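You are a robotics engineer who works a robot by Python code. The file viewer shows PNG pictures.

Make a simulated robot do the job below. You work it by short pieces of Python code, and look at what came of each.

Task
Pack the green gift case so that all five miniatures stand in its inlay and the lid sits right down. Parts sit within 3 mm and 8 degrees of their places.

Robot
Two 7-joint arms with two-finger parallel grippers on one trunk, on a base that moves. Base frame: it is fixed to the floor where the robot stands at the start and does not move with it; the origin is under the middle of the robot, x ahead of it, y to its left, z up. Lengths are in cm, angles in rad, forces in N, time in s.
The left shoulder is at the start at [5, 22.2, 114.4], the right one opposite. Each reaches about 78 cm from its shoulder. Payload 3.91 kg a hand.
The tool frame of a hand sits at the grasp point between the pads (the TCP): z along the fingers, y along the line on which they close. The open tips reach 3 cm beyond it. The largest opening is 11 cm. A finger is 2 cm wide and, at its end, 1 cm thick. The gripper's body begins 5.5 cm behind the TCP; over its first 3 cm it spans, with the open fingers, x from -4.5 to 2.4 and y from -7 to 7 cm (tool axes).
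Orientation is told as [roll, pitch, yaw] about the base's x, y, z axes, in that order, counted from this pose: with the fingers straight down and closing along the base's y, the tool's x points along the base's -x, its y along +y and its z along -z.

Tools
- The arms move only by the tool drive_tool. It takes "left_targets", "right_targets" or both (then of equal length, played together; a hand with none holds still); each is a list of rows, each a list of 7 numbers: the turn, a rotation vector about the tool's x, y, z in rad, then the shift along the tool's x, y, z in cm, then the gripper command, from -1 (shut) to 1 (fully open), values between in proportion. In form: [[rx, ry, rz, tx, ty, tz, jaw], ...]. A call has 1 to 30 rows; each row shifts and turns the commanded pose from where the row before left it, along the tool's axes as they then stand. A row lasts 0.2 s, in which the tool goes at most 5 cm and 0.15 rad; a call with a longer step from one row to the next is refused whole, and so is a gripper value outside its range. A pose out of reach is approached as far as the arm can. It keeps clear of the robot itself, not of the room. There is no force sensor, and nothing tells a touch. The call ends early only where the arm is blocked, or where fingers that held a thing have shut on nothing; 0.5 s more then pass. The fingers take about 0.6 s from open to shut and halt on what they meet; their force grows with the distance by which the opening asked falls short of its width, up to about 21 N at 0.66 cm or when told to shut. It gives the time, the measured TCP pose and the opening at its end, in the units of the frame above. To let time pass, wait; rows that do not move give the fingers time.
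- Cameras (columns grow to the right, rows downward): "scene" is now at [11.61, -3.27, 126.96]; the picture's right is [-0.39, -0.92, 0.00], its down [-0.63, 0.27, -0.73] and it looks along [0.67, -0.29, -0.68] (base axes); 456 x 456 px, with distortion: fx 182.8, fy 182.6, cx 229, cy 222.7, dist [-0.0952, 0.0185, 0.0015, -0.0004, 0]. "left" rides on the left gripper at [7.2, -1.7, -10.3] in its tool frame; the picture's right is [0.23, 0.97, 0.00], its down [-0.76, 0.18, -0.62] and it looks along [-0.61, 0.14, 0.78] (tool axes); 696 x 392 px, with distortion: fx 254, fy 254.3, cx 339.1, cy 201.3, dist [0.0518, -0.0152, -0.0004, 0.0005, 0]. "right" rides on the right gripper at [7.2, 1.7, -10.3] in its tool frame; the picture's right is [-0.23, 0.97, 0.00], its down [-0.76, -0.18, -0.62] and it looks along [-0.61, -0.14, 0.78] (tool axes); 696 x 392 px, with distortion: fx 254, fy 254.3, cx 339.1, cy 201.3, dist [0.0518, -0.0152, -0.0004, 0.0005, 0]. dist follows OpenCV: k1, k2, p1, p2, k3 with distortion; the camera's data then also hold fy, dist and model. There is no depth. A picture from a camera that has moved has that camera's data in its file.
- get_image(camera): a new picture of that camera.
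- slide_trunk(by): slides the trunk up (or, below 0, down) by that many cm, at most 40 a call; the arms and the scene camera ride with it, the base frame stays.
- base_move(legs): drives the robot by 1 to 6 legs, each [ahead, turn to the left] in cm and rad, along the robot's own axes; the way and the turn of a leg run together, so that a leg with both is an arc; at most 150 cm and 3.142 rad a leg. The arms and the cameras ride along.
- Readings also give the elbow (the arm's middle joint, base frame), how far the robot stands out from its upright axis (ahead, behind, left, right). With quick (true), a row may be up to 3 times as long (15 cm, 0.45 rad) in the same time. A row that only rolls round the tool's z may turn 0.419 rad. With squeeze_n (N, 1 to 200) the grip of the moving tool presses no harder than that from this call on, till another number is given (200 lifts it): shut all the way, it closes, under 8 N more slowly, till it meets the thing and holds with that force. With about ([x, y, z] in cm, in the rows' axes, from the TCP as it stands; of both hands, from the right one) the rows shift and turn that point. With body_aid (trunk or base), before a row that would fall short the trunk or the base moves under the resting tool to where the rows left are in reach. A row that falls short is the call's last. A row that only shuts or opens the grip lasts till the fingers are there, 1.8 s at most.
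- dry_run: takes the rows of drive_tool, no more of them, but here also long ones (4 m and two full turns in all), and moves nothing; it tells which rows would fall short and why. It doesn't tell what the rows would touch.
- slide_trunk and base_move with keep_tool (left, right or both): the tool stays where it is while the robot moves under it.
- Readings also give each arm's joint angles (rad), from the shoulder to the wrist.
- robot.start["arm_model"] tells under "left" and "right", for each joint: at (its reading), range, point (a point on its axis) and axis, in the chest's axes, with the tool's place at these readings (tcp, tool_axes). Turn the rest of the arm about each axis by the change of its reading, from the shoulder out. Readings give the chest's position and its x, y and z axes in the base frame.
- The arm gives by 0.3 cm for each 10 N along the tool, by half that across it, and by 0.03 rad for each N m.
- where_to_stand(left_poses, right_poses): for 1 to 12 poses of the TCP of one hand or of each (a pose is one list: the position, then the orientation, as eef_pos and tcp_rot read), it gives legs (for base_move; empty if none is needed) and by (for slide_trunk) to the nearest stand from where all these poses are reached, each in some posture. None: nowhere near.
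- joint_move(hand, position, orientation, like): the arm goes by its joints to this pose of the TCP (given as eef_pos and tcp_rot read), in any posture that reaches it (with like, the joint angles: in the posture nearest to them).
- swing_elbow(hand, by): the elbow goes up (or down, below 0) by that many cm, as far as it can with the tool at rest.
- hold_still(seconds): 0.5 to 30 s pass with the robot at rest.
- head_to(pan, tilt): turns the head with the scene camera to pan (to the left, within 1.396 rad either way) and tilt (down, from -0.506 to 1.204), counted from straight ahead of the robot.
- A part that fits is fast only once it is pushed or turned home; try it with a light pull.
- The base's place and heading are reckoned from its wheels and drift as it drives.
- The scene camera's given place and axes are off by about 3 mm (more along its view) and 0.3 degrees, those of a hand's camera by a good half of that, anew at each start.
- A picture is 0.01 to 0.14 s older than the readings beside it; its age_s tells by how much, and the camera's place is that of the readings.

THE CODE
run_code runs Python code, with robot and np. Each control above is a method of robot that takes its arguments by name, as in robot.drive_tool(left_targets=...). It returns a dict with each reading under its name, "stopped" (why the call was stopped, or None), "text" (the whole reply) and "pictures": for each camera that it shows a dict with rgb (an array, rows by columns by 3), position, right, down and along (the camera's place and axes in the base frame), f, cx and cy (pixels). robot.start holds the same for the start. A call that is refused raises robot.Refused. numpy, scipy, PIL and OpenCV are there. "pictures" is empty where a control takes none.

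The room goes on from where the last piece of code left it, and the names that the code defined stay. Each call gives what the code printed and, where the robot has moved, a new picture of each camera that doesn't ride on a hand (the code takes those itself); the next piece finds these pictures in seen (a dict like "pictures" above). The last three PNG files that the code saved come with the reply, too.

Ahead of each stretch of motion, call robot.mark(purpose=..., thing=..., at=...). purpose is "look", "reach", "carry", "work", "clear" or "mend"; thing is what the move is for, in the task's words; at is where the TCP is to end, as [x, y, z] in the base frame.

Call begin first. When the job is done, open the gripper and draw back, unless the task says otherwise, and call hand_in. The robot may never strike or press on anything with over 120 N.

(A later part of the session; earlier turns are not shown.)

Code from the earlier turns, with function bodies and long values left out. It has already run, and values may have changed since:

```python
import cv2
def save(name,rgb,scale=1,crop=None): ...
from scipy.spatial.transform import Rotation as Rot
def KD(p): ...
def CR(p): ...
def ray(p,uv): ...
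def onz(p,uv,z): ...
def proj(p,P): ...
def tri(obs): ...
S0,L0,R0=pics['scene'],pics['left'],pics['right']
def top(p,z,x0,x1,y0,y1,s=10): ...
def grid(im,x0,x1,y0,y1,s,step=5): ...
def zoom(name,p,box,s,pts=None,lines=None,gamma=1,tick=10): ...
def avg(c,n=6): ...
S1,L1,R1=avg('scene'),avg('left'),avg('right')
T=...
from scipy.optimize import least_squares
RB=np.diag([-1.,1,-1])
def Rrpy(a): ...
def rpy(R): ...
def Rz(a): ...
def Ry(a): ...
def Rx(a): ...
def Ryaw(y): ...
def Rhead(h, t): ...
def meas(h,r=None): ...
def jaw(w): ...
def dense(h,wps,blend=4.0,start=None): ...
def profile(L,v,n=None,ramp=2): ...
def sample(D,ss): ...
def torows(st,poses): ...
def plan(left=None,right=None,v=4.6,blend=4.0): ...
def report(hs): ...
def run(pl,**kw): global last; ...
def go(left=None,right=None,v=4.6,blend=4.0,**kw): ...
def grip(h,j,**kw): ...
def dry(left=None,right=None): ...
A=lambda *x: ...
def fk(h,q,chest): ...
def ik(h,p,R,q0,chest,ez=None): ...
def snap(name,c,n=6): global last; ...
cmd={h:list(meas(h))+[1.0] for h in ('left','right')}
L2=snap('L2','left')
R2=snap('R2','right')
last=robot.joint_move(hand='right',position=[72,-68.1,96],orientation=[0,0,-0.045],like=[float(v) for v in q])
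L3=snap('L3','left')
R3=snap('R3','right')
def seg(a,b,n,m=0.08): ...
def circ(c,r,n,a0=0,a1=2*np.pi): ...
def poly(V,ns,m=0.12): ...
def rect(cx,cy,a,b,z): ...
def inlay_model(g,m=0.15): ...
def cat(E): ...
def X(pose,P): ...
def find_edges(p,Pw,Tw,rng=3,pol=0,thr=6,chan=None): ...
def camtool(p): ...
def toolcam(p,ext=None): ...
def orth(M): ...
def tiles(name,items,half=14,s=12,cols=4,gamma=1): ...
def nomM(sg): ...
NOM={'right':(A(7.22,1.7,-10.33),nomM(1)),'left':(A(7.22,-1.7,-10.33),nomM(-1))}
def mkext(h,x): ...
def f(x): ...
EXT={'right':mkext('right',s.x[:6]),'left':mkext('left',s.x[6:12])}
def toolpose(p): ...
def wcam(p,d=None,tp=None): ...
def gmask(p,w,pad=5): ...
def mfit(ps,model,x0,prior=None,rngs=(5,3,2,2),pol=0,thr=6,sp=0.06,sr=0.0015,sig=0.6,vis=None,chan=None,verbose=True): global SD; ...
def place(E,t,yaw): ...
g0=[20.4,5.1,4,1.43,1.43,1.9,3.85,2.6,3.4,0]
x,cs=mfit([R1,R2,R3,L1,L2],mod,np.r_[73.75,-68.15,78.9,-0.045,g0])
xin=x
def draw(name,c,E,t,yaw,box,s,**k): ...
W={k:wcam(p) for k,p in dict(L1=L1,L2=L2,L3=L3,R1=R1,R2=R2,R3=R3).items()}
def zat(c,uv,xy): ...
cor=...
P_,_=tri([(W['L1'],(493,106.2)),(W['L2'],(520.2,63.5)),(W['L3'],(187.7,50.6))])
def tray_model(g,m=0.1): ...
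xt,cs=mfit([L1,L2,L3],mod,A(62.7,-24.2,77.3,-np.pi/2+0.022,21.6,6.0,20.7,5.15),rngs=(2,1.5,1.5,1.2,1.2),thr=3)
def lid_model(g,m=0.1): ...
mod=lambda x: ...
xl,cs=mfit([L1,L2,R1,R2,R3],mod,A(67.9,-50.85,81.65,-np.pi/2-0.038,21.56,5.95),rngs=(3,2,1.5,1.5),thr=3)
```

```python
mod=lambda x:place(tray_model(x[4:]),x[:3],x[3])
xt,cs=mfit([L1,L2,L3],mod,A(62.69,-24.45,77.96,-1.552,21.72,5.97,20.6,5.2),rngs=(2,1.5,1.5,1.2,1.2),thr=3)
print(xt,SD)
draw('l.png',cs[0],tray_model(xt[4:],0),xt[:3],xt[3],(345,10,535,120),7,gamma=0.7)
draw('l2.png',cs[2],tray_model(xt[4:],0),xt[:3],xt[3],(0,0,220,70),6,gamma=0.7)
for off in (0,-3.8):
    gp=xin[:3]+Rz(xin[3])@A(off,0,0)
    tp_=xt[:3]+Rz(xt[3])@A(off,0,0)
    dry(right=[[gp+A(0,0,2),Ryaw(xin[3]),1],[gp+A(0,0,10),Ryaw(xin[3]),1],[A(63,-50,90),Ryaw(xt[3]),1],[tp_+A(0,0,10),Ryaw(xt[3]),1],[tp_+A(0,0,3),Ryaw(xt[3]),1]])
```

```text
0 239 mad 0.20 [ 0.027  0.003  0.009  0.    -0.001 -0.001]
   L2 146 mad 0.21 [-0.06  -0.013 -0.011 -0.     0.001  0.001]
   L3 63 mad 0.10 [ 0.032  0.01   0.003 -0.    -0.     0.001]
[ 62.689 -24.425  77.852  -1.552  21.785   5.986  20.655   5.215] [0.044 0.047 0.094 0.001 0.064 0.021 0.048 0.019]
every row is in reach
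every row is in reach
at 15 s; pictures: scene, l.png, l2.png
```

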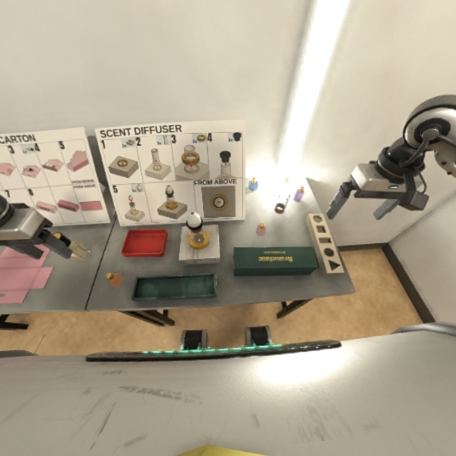

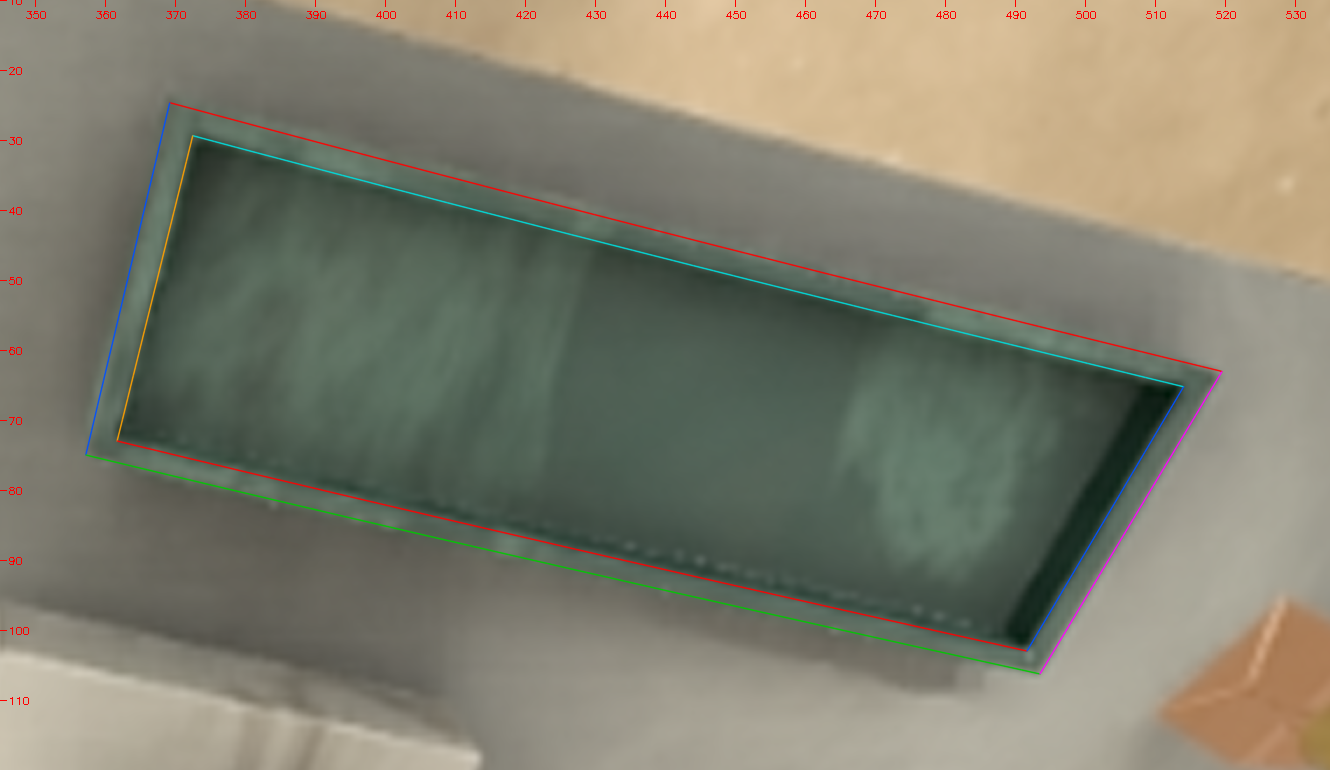

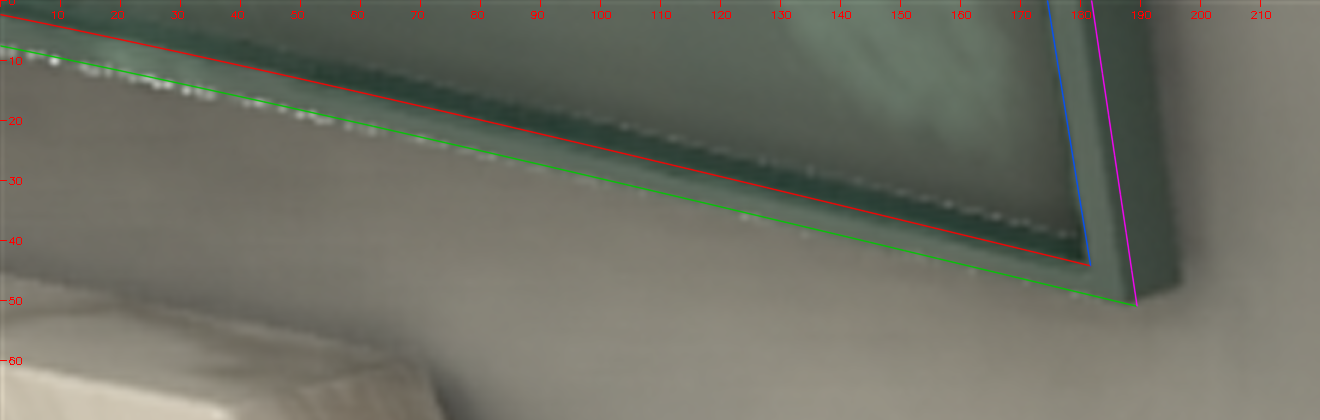

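```python
cmd['right']=[A(72,-68.1,96),Ryaw(-0.045),1.0]
gp=A(73.8,-67.97,80.75)
robot.mark(purpose="reach",thing="the inlay",at=list(gp))
go(right=[[gp+A(0,0,5),Ryaw(-0.04),jaw(6.8)],[gp,Ryaw(-0.04),jaw(6.8)]])
R4=snap('R4','right'); R4['mask']=gmask(R4,6.9)
GI=xin[4:].copy()
def fit6(p,E,t0,R0,rngs=(8,5,3,2,2),thr=6,pol=0,prior=None,c=None,vis=None,chan=None):
    """pose of a rigid model in the frame of camera c (default: tool frame)"""
    c=c or toolcam(p); P,T=cat(E); x=np.zeros(6)
    for rng in rngs:
        R=Rot.from_rotvec(x[3:]).as_matrix()@R0
        q,n,ok=find_edges(c,P@R.T+t0+x[:3],T@R.T,rng,pol,thr,chan)
        if vis is not None: ok&=vis(c,P@R.T+t0+x[:3])
        def res(x): return ((proj(c,P@(Rot.from_rotvec(x[3:]).as_matrix()@R0).T+t0+x[:3])-q)*n).sum(1)[ok]
        def f(x):
            r=res(x);k=rng/4; return np.r_[np.sign(r)*k*np.sqrt(np.log1p((r/k)**2))/0.6,x/(np.array(prior) if prior is not None else 10)]
        s=least_squares(f,x,x_scale='jac'); x=s.x
    print('  n',ok.sum(),'mad %.2f'%np.median(np.abs(res(x))),'dx',x,'sd',np.sqrt(np.diag(np.linalg.pinv(s.jac.T@s.jac))))
    return t0+x[:3],Rot.from_rotvec(x[3:]).as_matrix()@R0
t,R=toolpose(R4)
ti,Ri=fit6(R4,inlay_model(GI),R.T@(xin[:3]-t),R.T@Rz(xin[3]))
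print(ti,Rot.from_matrix(Ri@RB).as_rotvec(),'world',t+R@ti)
draw('r.png',toolcam(R4),inlay_model(GI,0),ti,Ri,(150,0,520,280),3.5)
```

```text
right at [ 73.83 -68.06  80.84] [-0.004, 0.003, -0.042] err [ 0.03 -0.09  0.09] [-0.004  0.003 -0.002] w 6.81 q [0.534, 1.105, -0.827, 1.955, -2.03, 1.513, -2.393] elb [50.76, -85.3, 102.58]
t 16.6 chest [36.91, -37.13, 114.36] stopped None
  n 146 mad 0.11 dx [-0.034  0.061 -0.035  0.005 -0.    -0.001] sd [0.007 0.005 0.017 0.011 0.004 0.001]
[0.004 0.127 2.02 ] [ 0.001 -0.003 -0.003] world [ 73.841 -67.908  78.825]
at 17 s; pictures: scene, r.png
```

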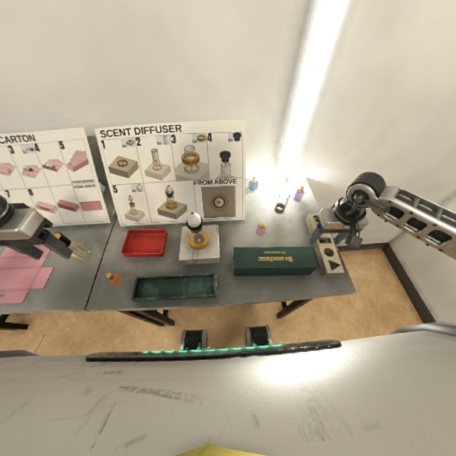

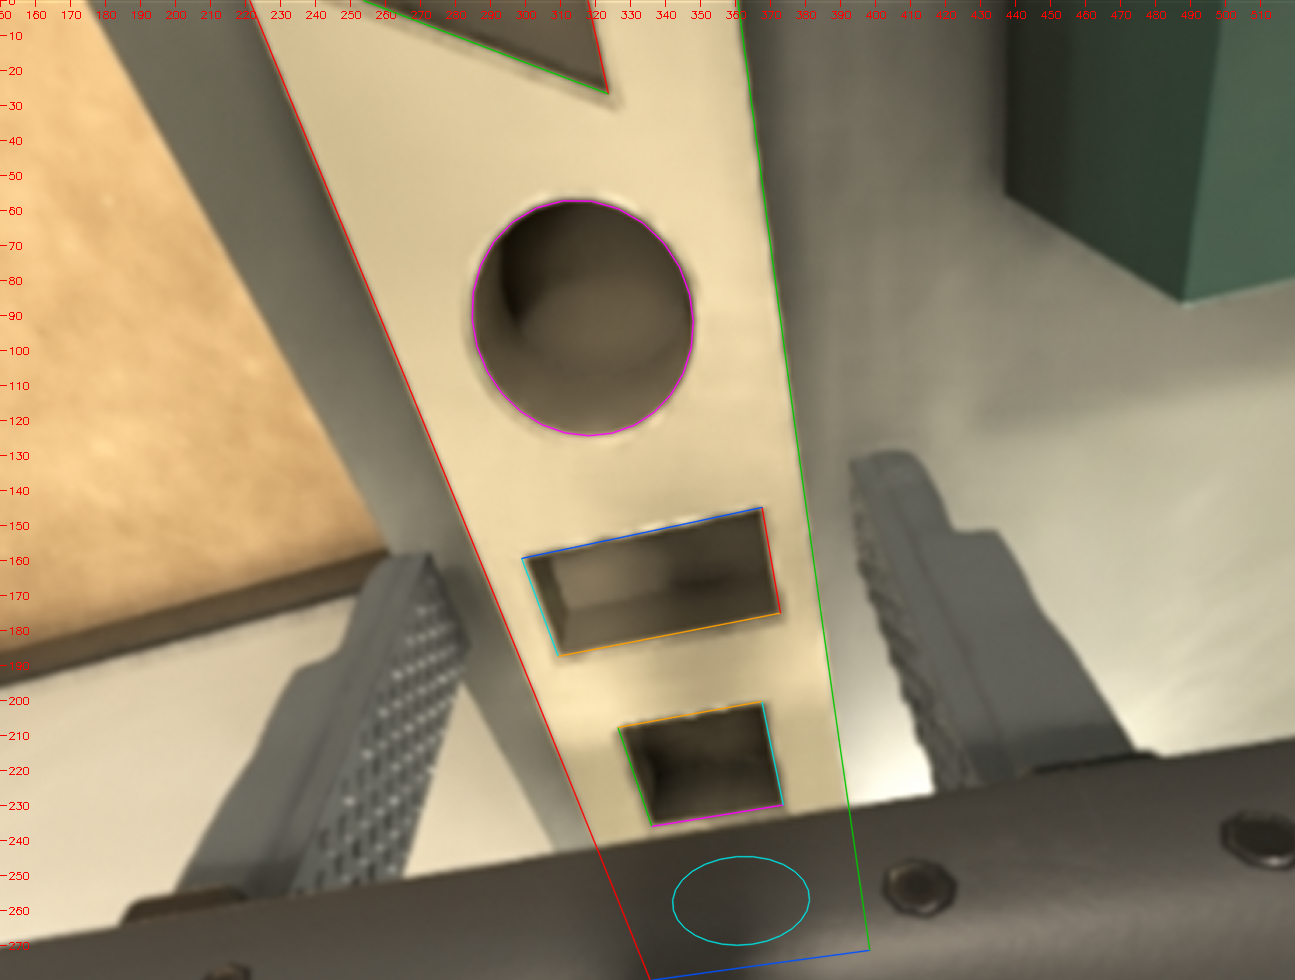

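```python
grip('right',-1)
assert 4.6<last['right_gripper_width']<5.2
tg=A(62.69,-24.43,83.6)
robot.mark(purpose="carry",thing="the inlay",at=[62.69,-24.43,81.2])
go(right=[[gp+A(0,0,8.5),Ryaw(-0.04),-1],[A(63.5,-50,89.5),Ryaw(-1.4),-1],[A(62.7,-27,89),Ryaw(-1.552),-1],[tg,Ryaw(-1.552),-1]],blend=6)
R5=snap('R5','right'); R5['mask']=gmask(R5,5.0); L5=snap('L5','left'); L5['mask']=gmask(L5,6.17); S5=snap('S5','scene')
ti,Ri=fit6(R5,inlay_model(GI),ti,Ri)
t,R=toolpose(R5)
print(ti,Rot.from_matrix(Ri@RB).as_rotvec(),'world',t+R@ti,Rot.from_matrix(R@Ri).as_euler('xyz'))
draw('r.png',wcam(R5),tray_model(xt[4:],0),xt[:3],xt[3],(150,0,520,280),3.5)
draw('l.png',wcam(L5),inlay_model(GI,0),t+R@ti,R@Ri,(0,0,280,120),5)
```

```text
right at [ 73.82 -68.04  80.88] [-0.004, 0.001, -0.042] err [ 0.02 -0.07  0.13] [-0.004  0.001 -0.002] w 4.95 q [0.534, 1.107, -0.827, 1.957, -2.03, 1.513, -2.393] elb [50.72, -85.26, 102.85]
t 17.6 chest [36.91, -37.13, 114.36] stopped None
right at [ 62.78 -24.41  83.39] [-0.003, 0.001, -1.547] err [ 0.09  0.02 -0.21] [0.001 0.003 0.005] w 4.95 q [1.157, -0.15, -1.653, 1.667, -1.979, 1.592, 0.244] elb [68.7, -52.58, 102.56]
t 22.2 chest [36.92, -37.13, 114.37] stopped None
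  n 109 mad 0.11 dx [-0.027 -0.157  0.008  0.011  0.002  0.   ] sd [0.008 0.007 0.02  0.013 0.004 0.001]
[-0.023 -0.03   2.028] [ 0.012 -0.    -0.003] world [ 62.779 -24.441  81.367] [-0.014  0.001 -1.544]
at 22 s; pictures: scene, r.png, l.png
```

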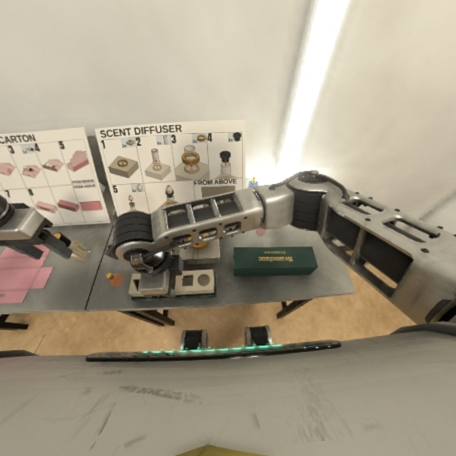

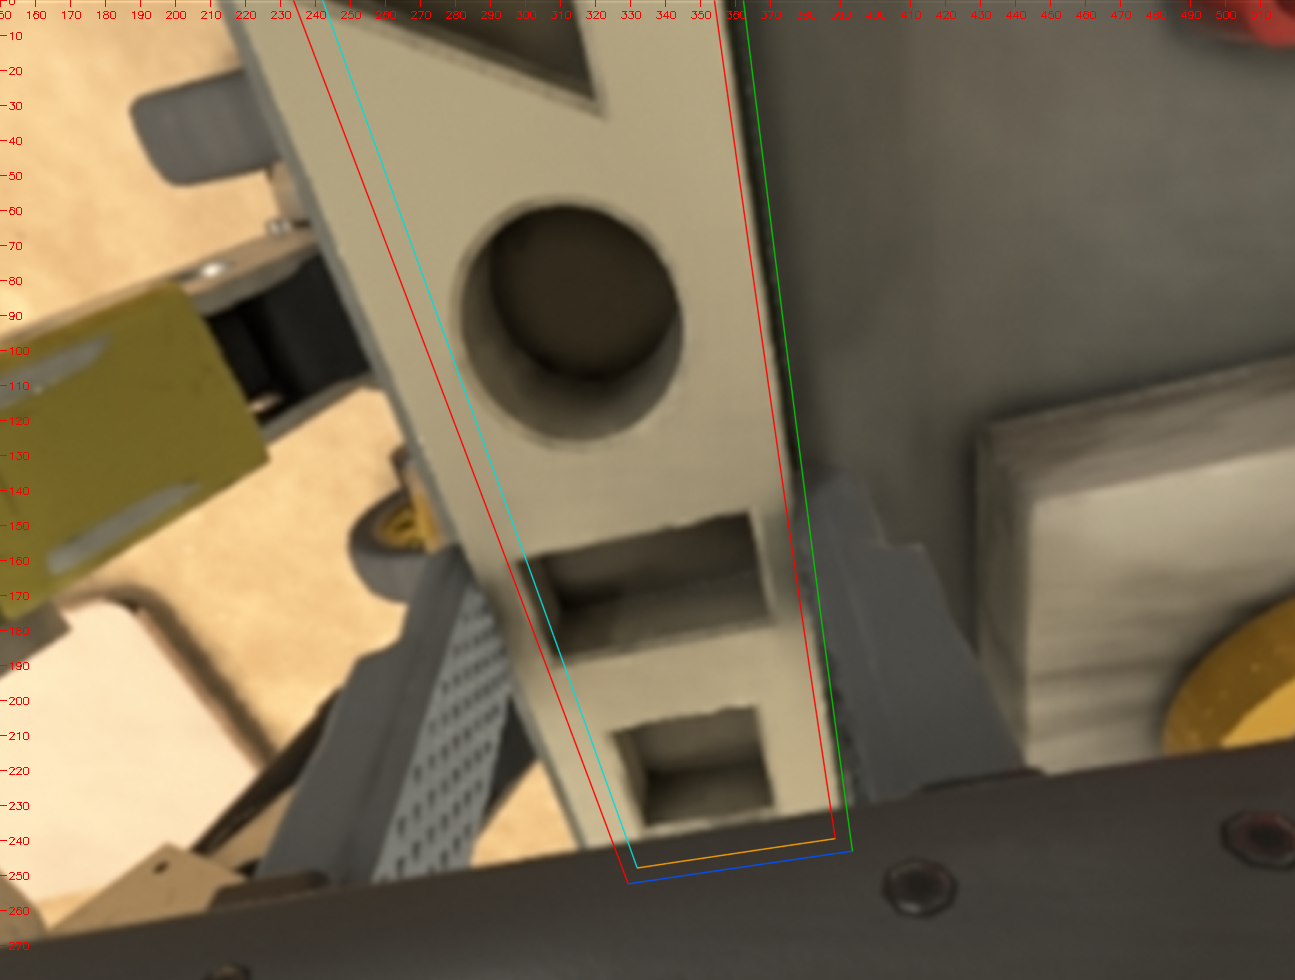

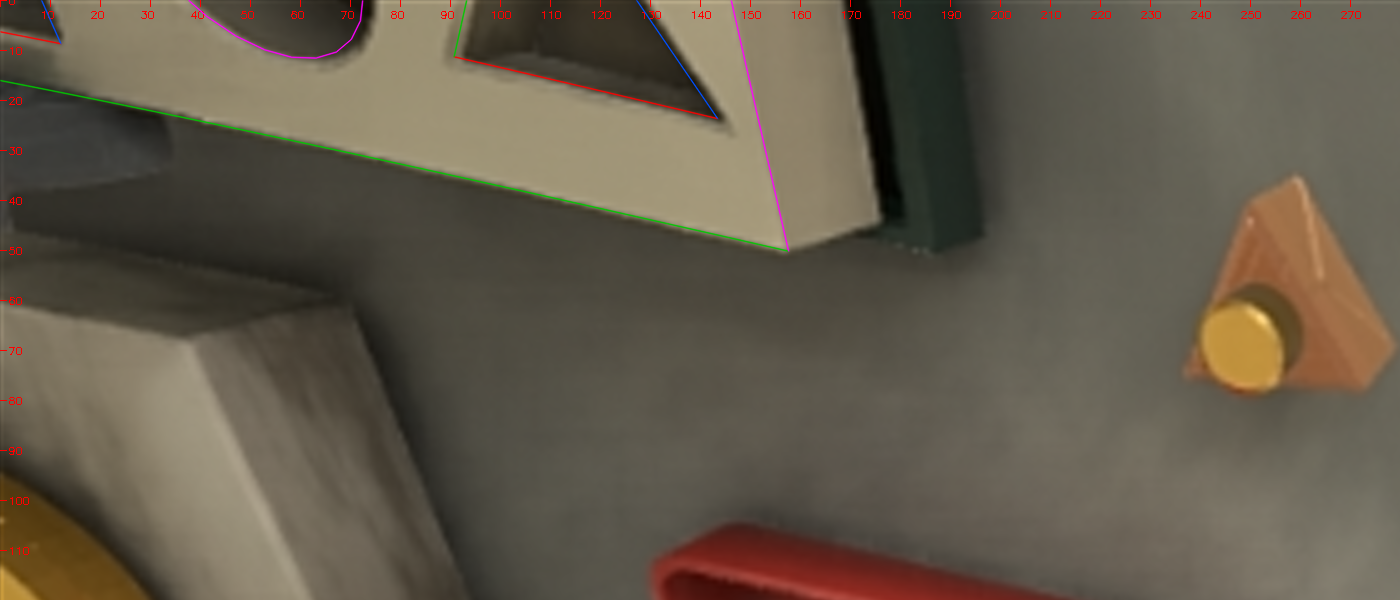

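```python
mod=lambda x:place(tray_model(x[4:]),x[:3],x[3])
xt,cs=mfit([L1,L2,L3],mod,xt,rngs=(1.5,1.2,1.2),thr=3,verbose=False)
cL=dict(cs[2]); cL['rgb']=L5['rgb']
tw,Rw=t+R@ti,R@Ri
print('tray inner corner',xt[:3]+Rz(xt[3])@A(-xt[6]/2,xt[7]/2,0))
print('inlay corner pred',tw+Rw@A(-GI[0]/2,GI[1]/2,0),'seen top',onz(cL,(157.6,50.4),81.36),'seen bottom',onz(cL,(176.4,44.2),78.56))
a,b=fit6(L5,inlay_model(GI),tw,Rz(-1.545),rngs=(3,2,2),c=cL,prior=[.3,.3,.08,.005,.005,.02]); print(a,Rot.from_matrix(b).as_euler('xyz'))
cR=wcam(R5)
P,Tt=place([seg((-7.3,2.98,0),(-2,2.98,0),12)],xt[:3],xt[3])
q,n,ok=find_edges(cR,P,Tt,2.5,pol=0,thr=1)
print([ (round(float(v[0]),2),round(float(v[1]),3),bool(o)) for v,o in zip([Rz(-xt[3])@(onz(cR,u,xt[2])-xt[:3]) for u in q],ok)])
zoom('r.png',cR,(335,0,405,140),8,gamma=0.55,pts=q)
# table edge as a yaw check
for c,us in ((cR,None),(W['L1'],None)):
    P,Tt=seg((57.45,-14,75.95),(57.75,-34,75.95),20)
    q,n,ok=find_edges(c,P,Tt,5,chan=[1,0,-1],thr=3)
    pp=np.array([onz(c,u,75.95) for u in q[ok]]); print(pp[:,:2].T)
```

```text
tray inner corner [ 65.1   -14.051  77.854]
inlay corner pred [ 65.02  -14.172  81.338] seen top [ 65.104 -14.211  81.36 ] seen bottom [ 65.031 -14.143  78.56 ]
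  n 53 mad 0.10 dx [ 0.042 -0.053 -0.058  0.001  0.001 -0.006] sd [0.025 0.052 0.071 0.005 0.005 0.003]
[ 62.822 -24.494  81.309] [-0.001  0.001 -1.551]
[(-6.88, 2.943, False), (-6.48, 2.89, True), (-6.08, 2.883, True), (-5.67, 2.876, True), (-5.27, 2.899, True), (-4.86, 2.877, True), (-4.46, 2.907, True), (-4.05, 2.9, True), (-3.65, 2.898, True), (-3.24, 2.902, True), (-2.84, 2.839, False), (-2.44, 2.836, False)]
[[ 57.847  57.864  57.509  57.943  58.179]
 [-19.973 -20.853 -23.575 -24.371 -32.26 ]]
[[ 57.731  57.744  57.756  57.779  57.781  57.814  57.827  57.85   57.873
   57.874  57.908  57.92   57.932  57.945  57.947  57.99   57.992  58.004
   58.026  58.049]
 [-15.506 -16.395 -17.284 -18.169 -19.062 -19.945 -20.834 -21.721 -22.608
  -23.5   -24.386 -25.276 -26.166 -27.056 -27.947 -28.834 -29.725 -30.615
  -31.505 -32.395]]
at 22 s; pictures: r.png
```

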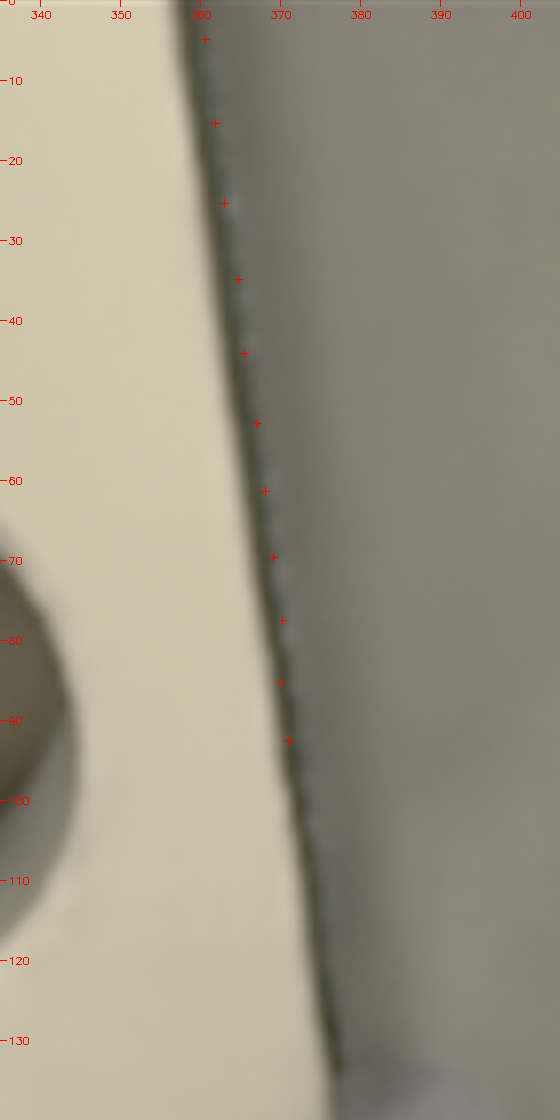

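```python
p0,Rc,_=cmd['right']; Rn=Rz(-0.005)@Rc
go(right=[[p0+A(-0.11,0.02,-0.3),Rn,-1],[p0+A(-0.11,0.02,-1.05),Rn,-1]],v=0.5,blend=0)
R6=snap('R6','right'); R6['mask']=gmask(R6,5.0); L6=snap('L6','left'); L6['mask']=L5['mask']
ti,Ri=fit6(R6,inlay_model(GI),ti,Ri)
t,R=toolpose(R6)
print(ti,Rot.from_matrix(Ri@RB).as_rotvec(),'world',t+R@ti,Rot.from_matrix(R@Ri).as_euler('xyz'))
cL['rgb']=L6['rgb']
draw('r.png',wcam(R6),tray_model(xt[4:],0),xt[:3],xt[3],(150,0,520,280),3.5)
zoom('l.png',cL,(100,0,220,70),10,gamma=0.7)
```

```text
right at [ 62.59 -24.57  82.6 ] [-0.004, 0.005, -1.557] err [ 0.01 -0.16  0.05] [0.005 0.004 0.   ] w 4.95 q [1.143, -0.15, -1.67, 1.66, -1.995, 1.576, 0.251] elb [68.28, -52.58, 102.01]
t 23.5 chest [36.92, -37.13, 114.37] stopped None
  n 109 mad 0.11 dx [-0.002  0.001 -0.     0.001 -0.    -0.   ] sd [0.008 0.007 0.02  0.012 0.004 0.001]
[-0.025 -0.03   2.027] [ 0.013 -0.    -0.003] world [ 62.592 -24.515  80.476] [-0.016  0.003 -1.554]
at 24 s; pictures: scene, r.png, l.png
```

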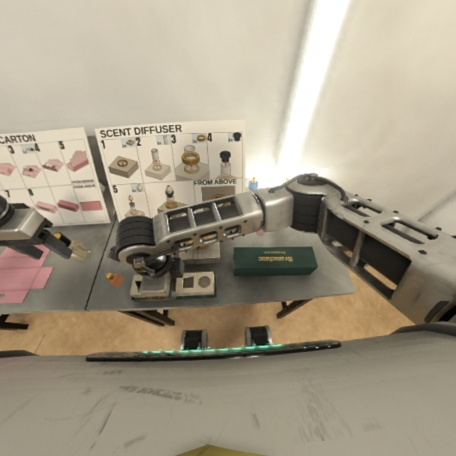

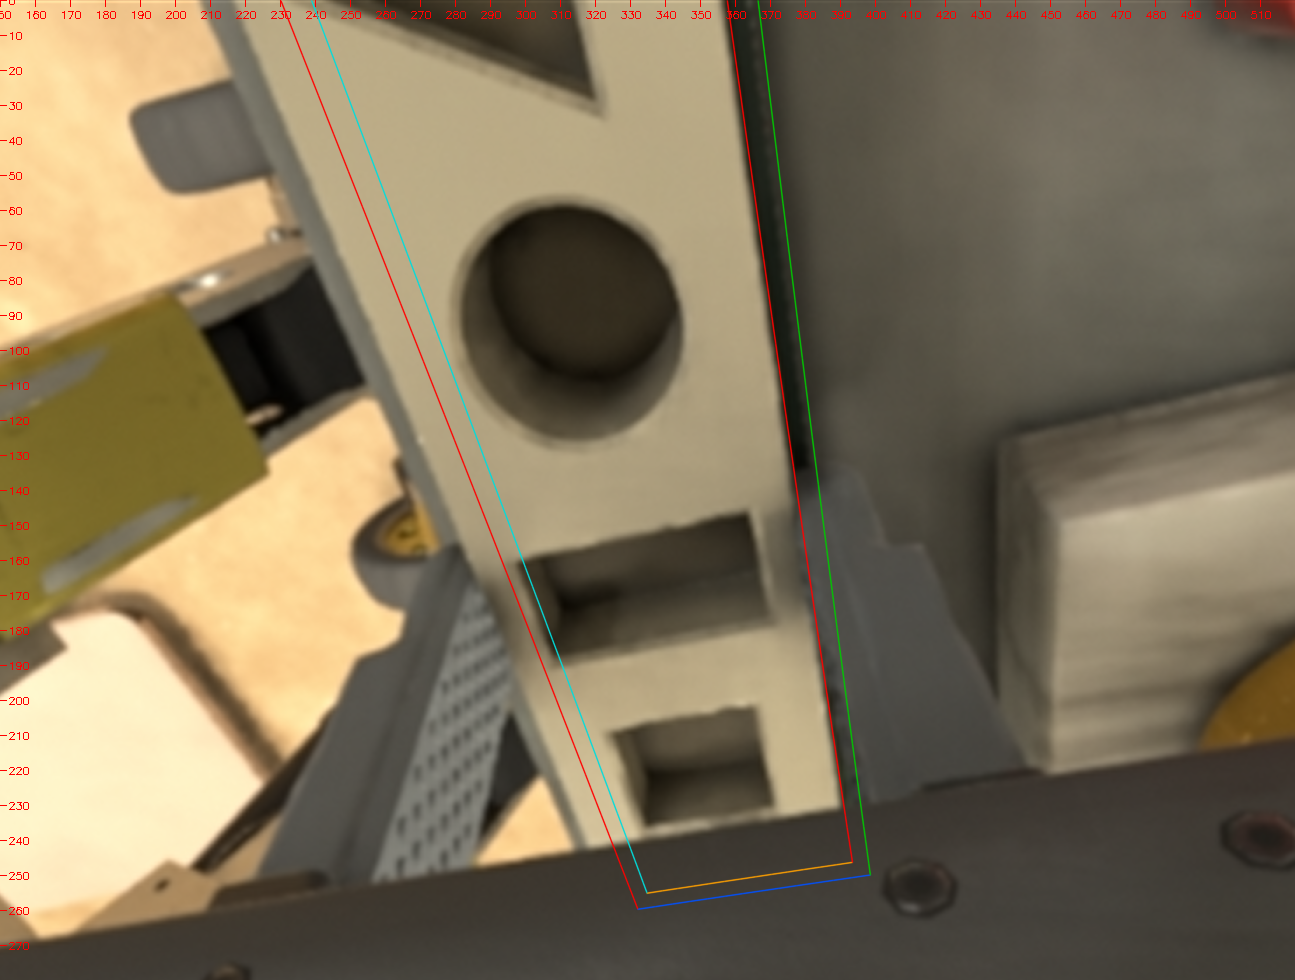

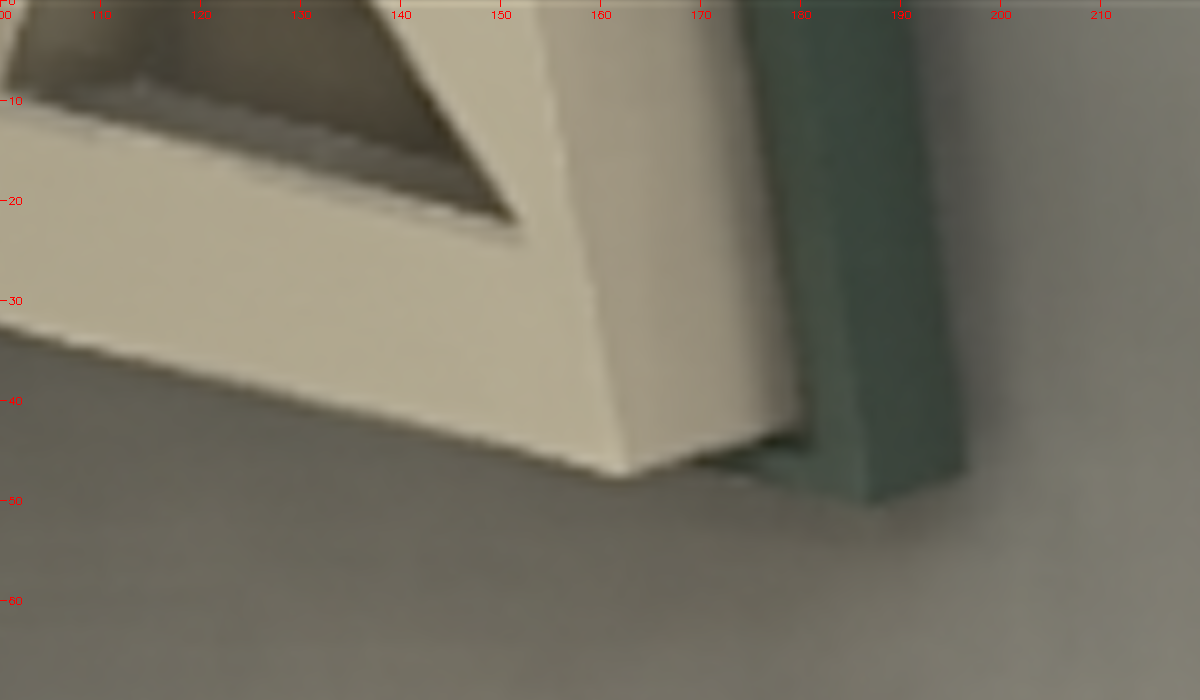

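```python
for z in (80.3,80.4,80.5): print(z,onz(cL,(162.6,48.0),z))
a,b=fit6(L6,inlay_model(GI),t+R@ti,Rz(-1.554),rngs=(3,2,2),c=cL,prior=[.3,.3,.3,.003,.003,.02]); print(a,Rot.from_matrix(b).as_euler('xyz'))
cL5=dict(cL);cL5['rgb']=L5['rgb']
a,b=fit6(L5,inlay_model(GI),tw,Rz(-1.549),rngs=(3,2,2),c=cL5,prior=[.3,.3,.3,.003,.003,.02]); print(a,Rot.from_matrix(b).as_euler('xyz'))
```

```text
80.3 [ 65.132 -14.383  80.3  ]
80.4 [ 65.105 -14.329  80.4  ]
80.5 [ 65.078 -14.275  80.5  ]
  n 53 mad 0.11 dx [ 0.153 -0.15  -0.313  0.     0.    -0.005] sd [0.032 0.072 0.113 0.003 0.003 0.003]
[ 62.744 -24.665  80.163] [-0.     0.    -1.559]
  n 54 mad 0.10 dx [ 0.106 -0.186 -0.284  0.     0.    -0.001] sd [0.034 0.073 0.111 0.003 0.003 0.003]
[ 62.886 -24.627  81.082] [-0.    0.   -1.55]
at 24 s; pictures: none, as the robot has not moved
```

```python
def inhand_inlay(nm):
    p=snap(nm,'right'); p['mask']=gmask(p,5.0)
    a,b=fit6(p,inlay_model(GI),ti,Ri); t,R=toolpose(p)
    print('in hand',a,'world',t+R@a); return p,a
p0,Rc,_=cmd['right']
go(right=[[p0+A(0.02,0,-0.5),Rc,-1]],v=0.5)
R7,a=inhand_inlay('R7')
if np.linalg.norm(a-ti)<0.03 and toolpose(R7)[0][2]<82.2:
    go(right=[[p0+A(0.03,0,-1.4),Rc,-1]],v=0.5)
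    R8,a=inhand_inlay('R8')
L8=snap('L8','left'); cL['rgb']=L8['rgb']
zoom('l.png',cL,(0,0,220,70),6,gamma=0.7)
zoom('r.png',snap('tmp','right'),(150,0,520,280),3.5)
```

```text
right at [ 62.58 -24.46  82.04] [-0.002, 0.003, -1.555] err [-0.02 -0.05 -0.01] [0.003 0.002 0.002] w 4.95 q [1.136, -0.148, -1.677, 1.651, -2.0, 1.567, 0.244] elb [68.43, -52.7, 101.77]
t 24.4 chest [36.91, -37.13, 114.37] stopped None
  n 109 mad 0.11 dx [ 0.002 -0.    -0.001 -0.001  0.     0.   ] sd [0.008 0.007 0.02  0.013 0.004 0.001]
in hand [-0.024 -0.03   2.027] world [ 62.557 -24.447  79.974]
right at [ 62.72 -24.29  81.63] [-0.001, 0.001, -1.556] err [0.11 0.12 0.48] [0.001 0.001 0.001] w 4.95 q [1.129, -0.154, -1.686, 1.635, -2.005, 1.559, 0.239] elb [68.3, -52.85, 101.7]
t 25.4 chest [36.86, -37.17, 114.4] stopped None
  n 107 mad 0.11 dx [ 0.002  0.002 -0.002  0.002  0.    -0.   ] sd [0.008 0.007 0.019 0.013 0.004 0.001]
in hand [-0.023 -0.028  2.026] world [ 62.669 -24.288  79.577]
at 25 s; pictures: scene, l.png, r.png
```

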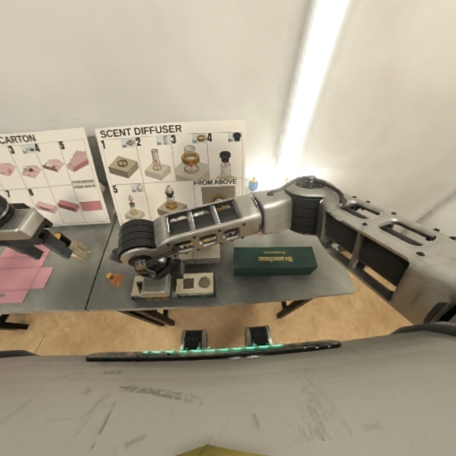

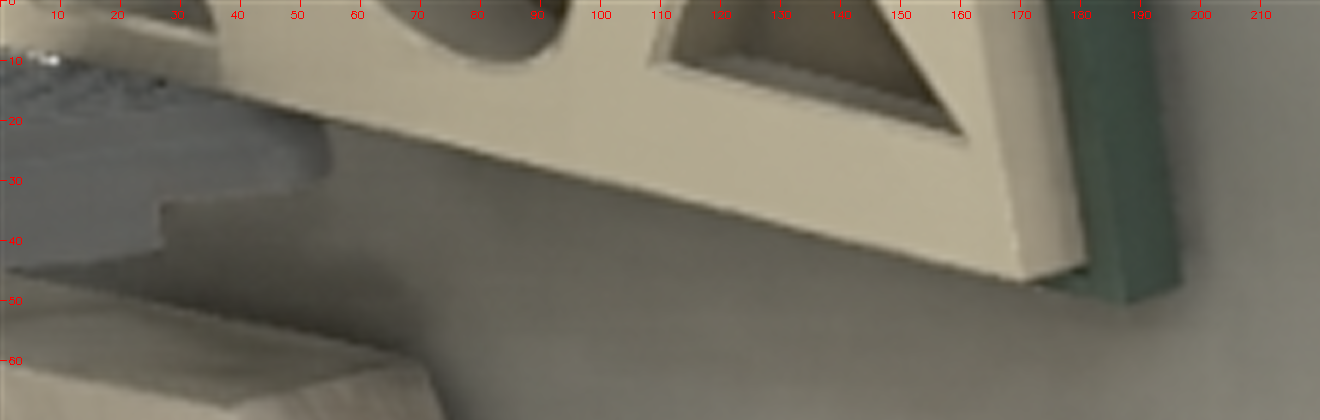

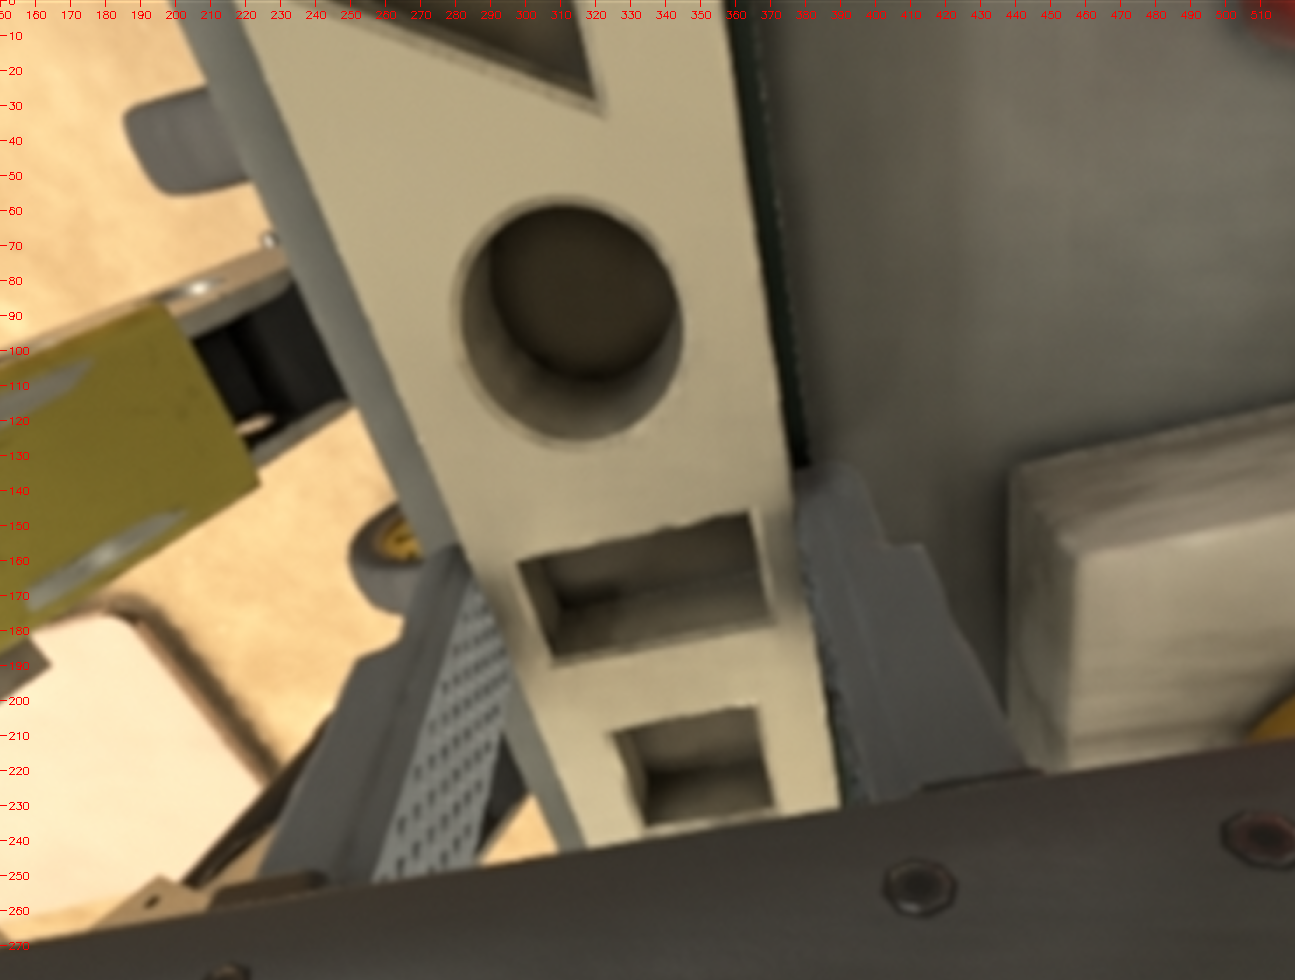

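```python
c1=xt[:3]+Rz(xt[3])@A(-xt[6]/2,xt[7]/2,0)
print(zat(cs[1],(513.3,57),c1[:2]),zat(cs[0],(487.7,101),c1[:2]))
def onplane(c,uv,p0,n):
    o,d=ray(c,uv); return o+d*((p0-o)@n)/(d@n)
print(onplane(cs[2],(158,34),c1,Rz(xt[3])@A(0,1,0)),onplane(cs[1],(526.7,31.7),c1,Rz(xt[3])@A(1,0,0)))
```

```text
[ 64.987 -14.046  76.43 ] [ 65.18  -14.074  76.672]
[ 65.151 -16.7    76.303] [ 61.995 -14.11   76.181]
at 25 s; pictures: none, as the robot has not moved
```

```python
for xy in ((65.03,-14.07),(65.03,-14.15),(65.03,-14.25)):
    print(xy,'now top',zat(cL,(170.2,47),xy),'L5 top',zat(cL,(157.6,50.4),xy),'L5 bottom',zat(cL,(176.4,44.2),xy))
L8['mask']=L5['mask']
a,b=fit6(L8,inlay_model(GI),A(62.7,-24.4,79.4),Rz(-1.554),rngs=(3,2,2),c=cL,prior=[.3,.3,.5,.003,.003,.02]); print(a,Rot.from_matrix(b).as_euler('xyz'))
zoom('l.png',cL,(140,0,205,60),16,gamma=0.6)
zoom('l2.png',cs[2],(140,0,205,60),16,gamma=0.6)
# inlay height from first pictures
for nm,pt,uv in (('nl',(-10.2,2.52,0),(420.5,43)),('nr',(-10.2,-2.52,0),(382,52))):
    cor=Rz(xin[3])@A(*pt)+xin[:3]; print(nm,cor,zat(W['R1'],uv,cor[:2]))
S8=snap('S8','scene'); zoom('s.png',S8,(110,255,240,315),10,gamma=0.7)
```

```text
(65.03, -14.07) now top [ 65.052 -14.059  79.78 ] L5 top [ 65.032 -14.069  81.615] L5 bottom [ 65.001 -14.084  78.68 ]
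(65.03, -14.15) now top [ 65.085 -14.122  79.656] L5 top [ 65.064 -14.133  81.501] L5 bottom [ 65.034 -14.148  78.55 ]
(65.03, -14.25) now top [ 65.125 -14.202  79.501] L5 top [ 65.105 -14.212  81.357] L5 bottom [ 65.074 -14.228  78.387]
  n 60 mad 0.11 dx [ 0.12  -0.15  -0.211  0.    -0.    -0.003] sd [0.03  0.07  0.111 0.003 0.003 0.002]
[ 62.82  -24.55   79.189] [ 0.     0.    -1.557]
nl [ 63.714 -65.041  78.791] [ 63.765 -65.08   75.642]
nr [ 63.512 -70.077  78.791] [ 63.44  -69.962  76.863]
at 25 s; pictures: l.png, l2.png, s.png
```

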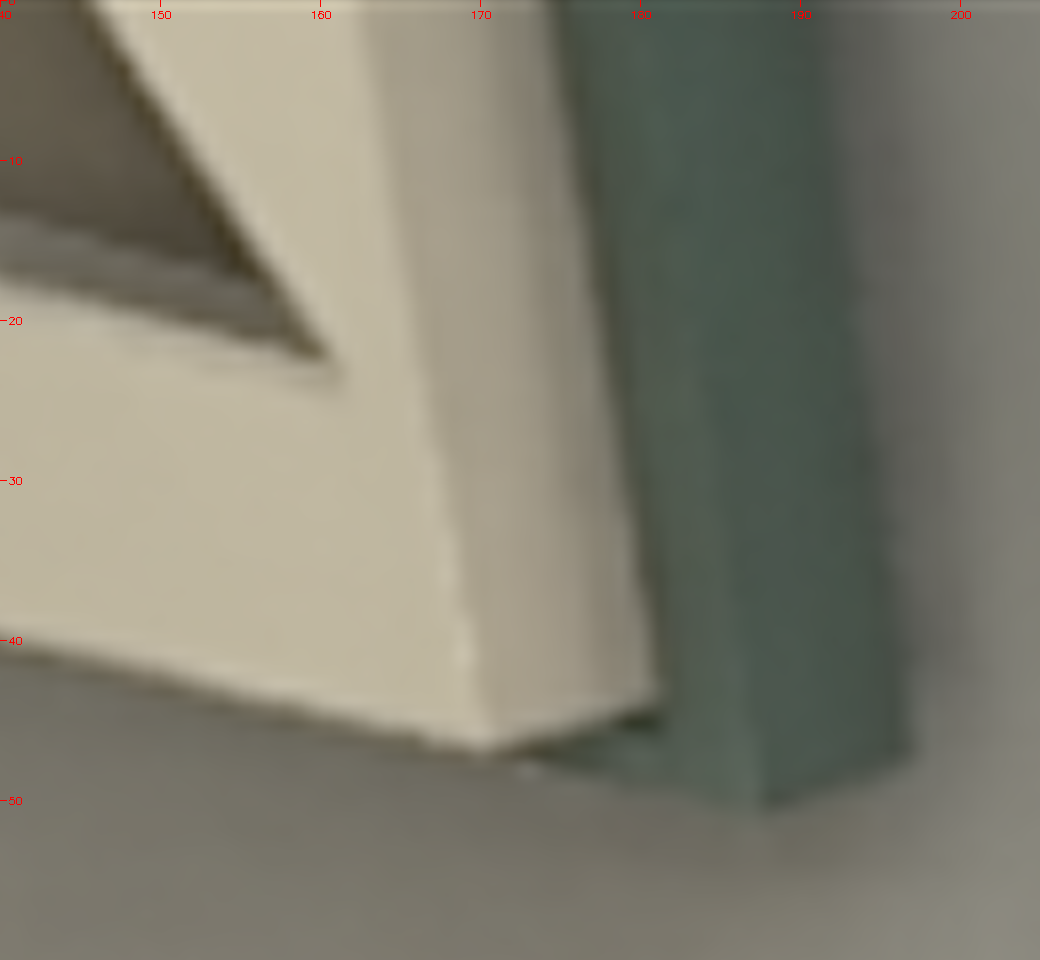

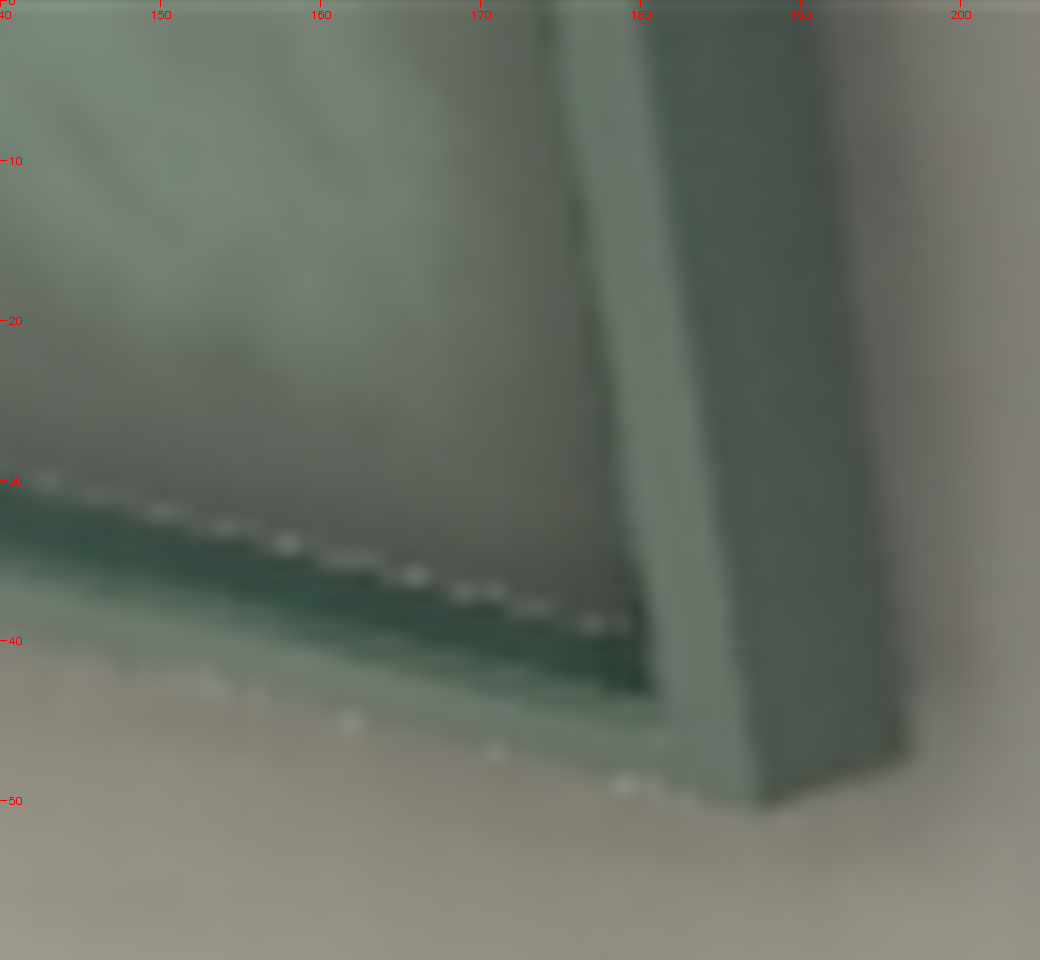

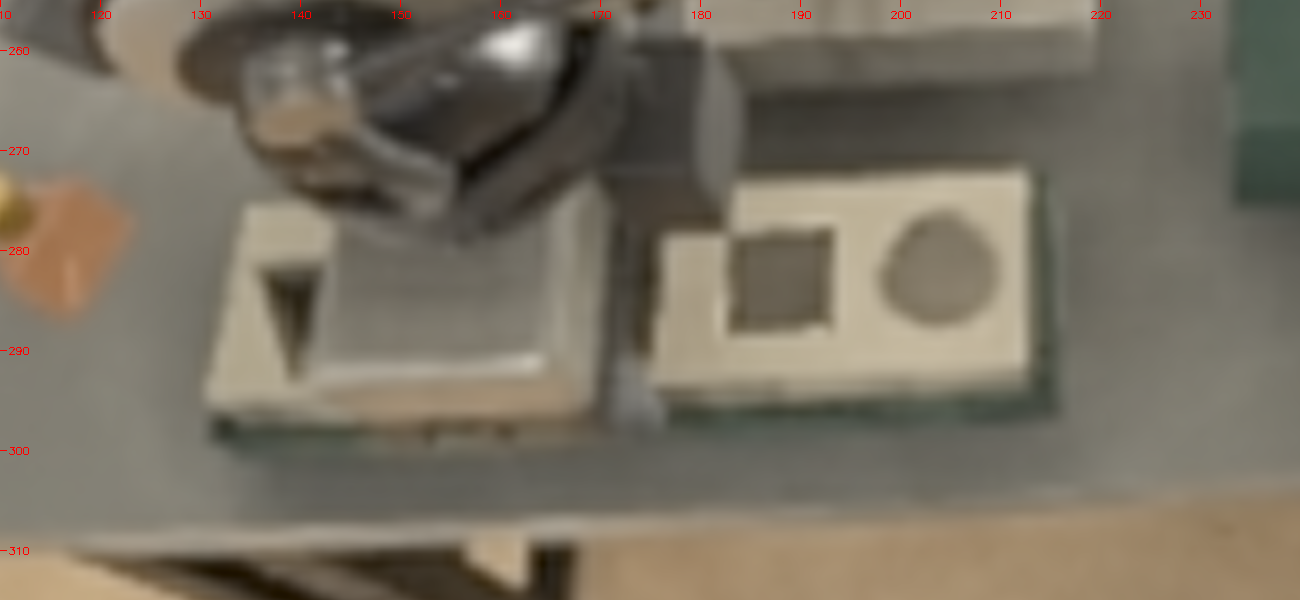

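```python
robot.mark(purpose="work",thing="the inlay",at=[62.65,-24.4,81.3])
p0,Rc,_=cmd['right']
go(right=[[p0+A(0,-0.05,-0.5),Rc,-1]],v=0.3)
R9,a=inhand_inlay('R9')
L9=snap('L9','left'); cL['rgb']=L9['rgb']; L9['mask']=L5['mask']
a,b=fit6(L9,inlay_model(GI),A(62.7,-24.4,79.4),Rz(-1.554),rngs=(3,2,2),c=cL,prior=[.3,.3,.5,.003,.003,.02]); print(a,Rot.from_matrix(b).as_euler('xyz'))
zoom('l.png',cL,(140,0,205,60),16,gamma=0.6)
```

```text
right at [ 62.7  -24.29  81.62] [0.002, 0.006, -1.557] err [0.09 0.17 0.97] [ 0.006 -0.002 -0.   ] w 4.95 q [1.129, -0.152, -1.686, 1.639, -2.011, 1.555, 0.241] elb [68.07, -52.52, 102.14]
t 26.4 chest [36.74, -37.21, 114.46] stopped None
  n 109 mad 0.11 dx [ 0.002  0.005 -0.014  0.005 -0.004 -0.   ] sd [0.008 0.007 0.019 0.013 0.004 0.001]
in hand [-0.023 -0.025  2.013] world [ 62.692 -24.296  79.637]
  n 62 mad 0.12 dx [ 0.161 -0.138 -0.213  0.    -0.    -0.002] sd [0.031 0.07  0.113 0.003 0.003 0.002]
[ 62.861 -24.538  79.187] [ 0.     0.    -1.556]
at 26 s; pictures: scene, l.png
```

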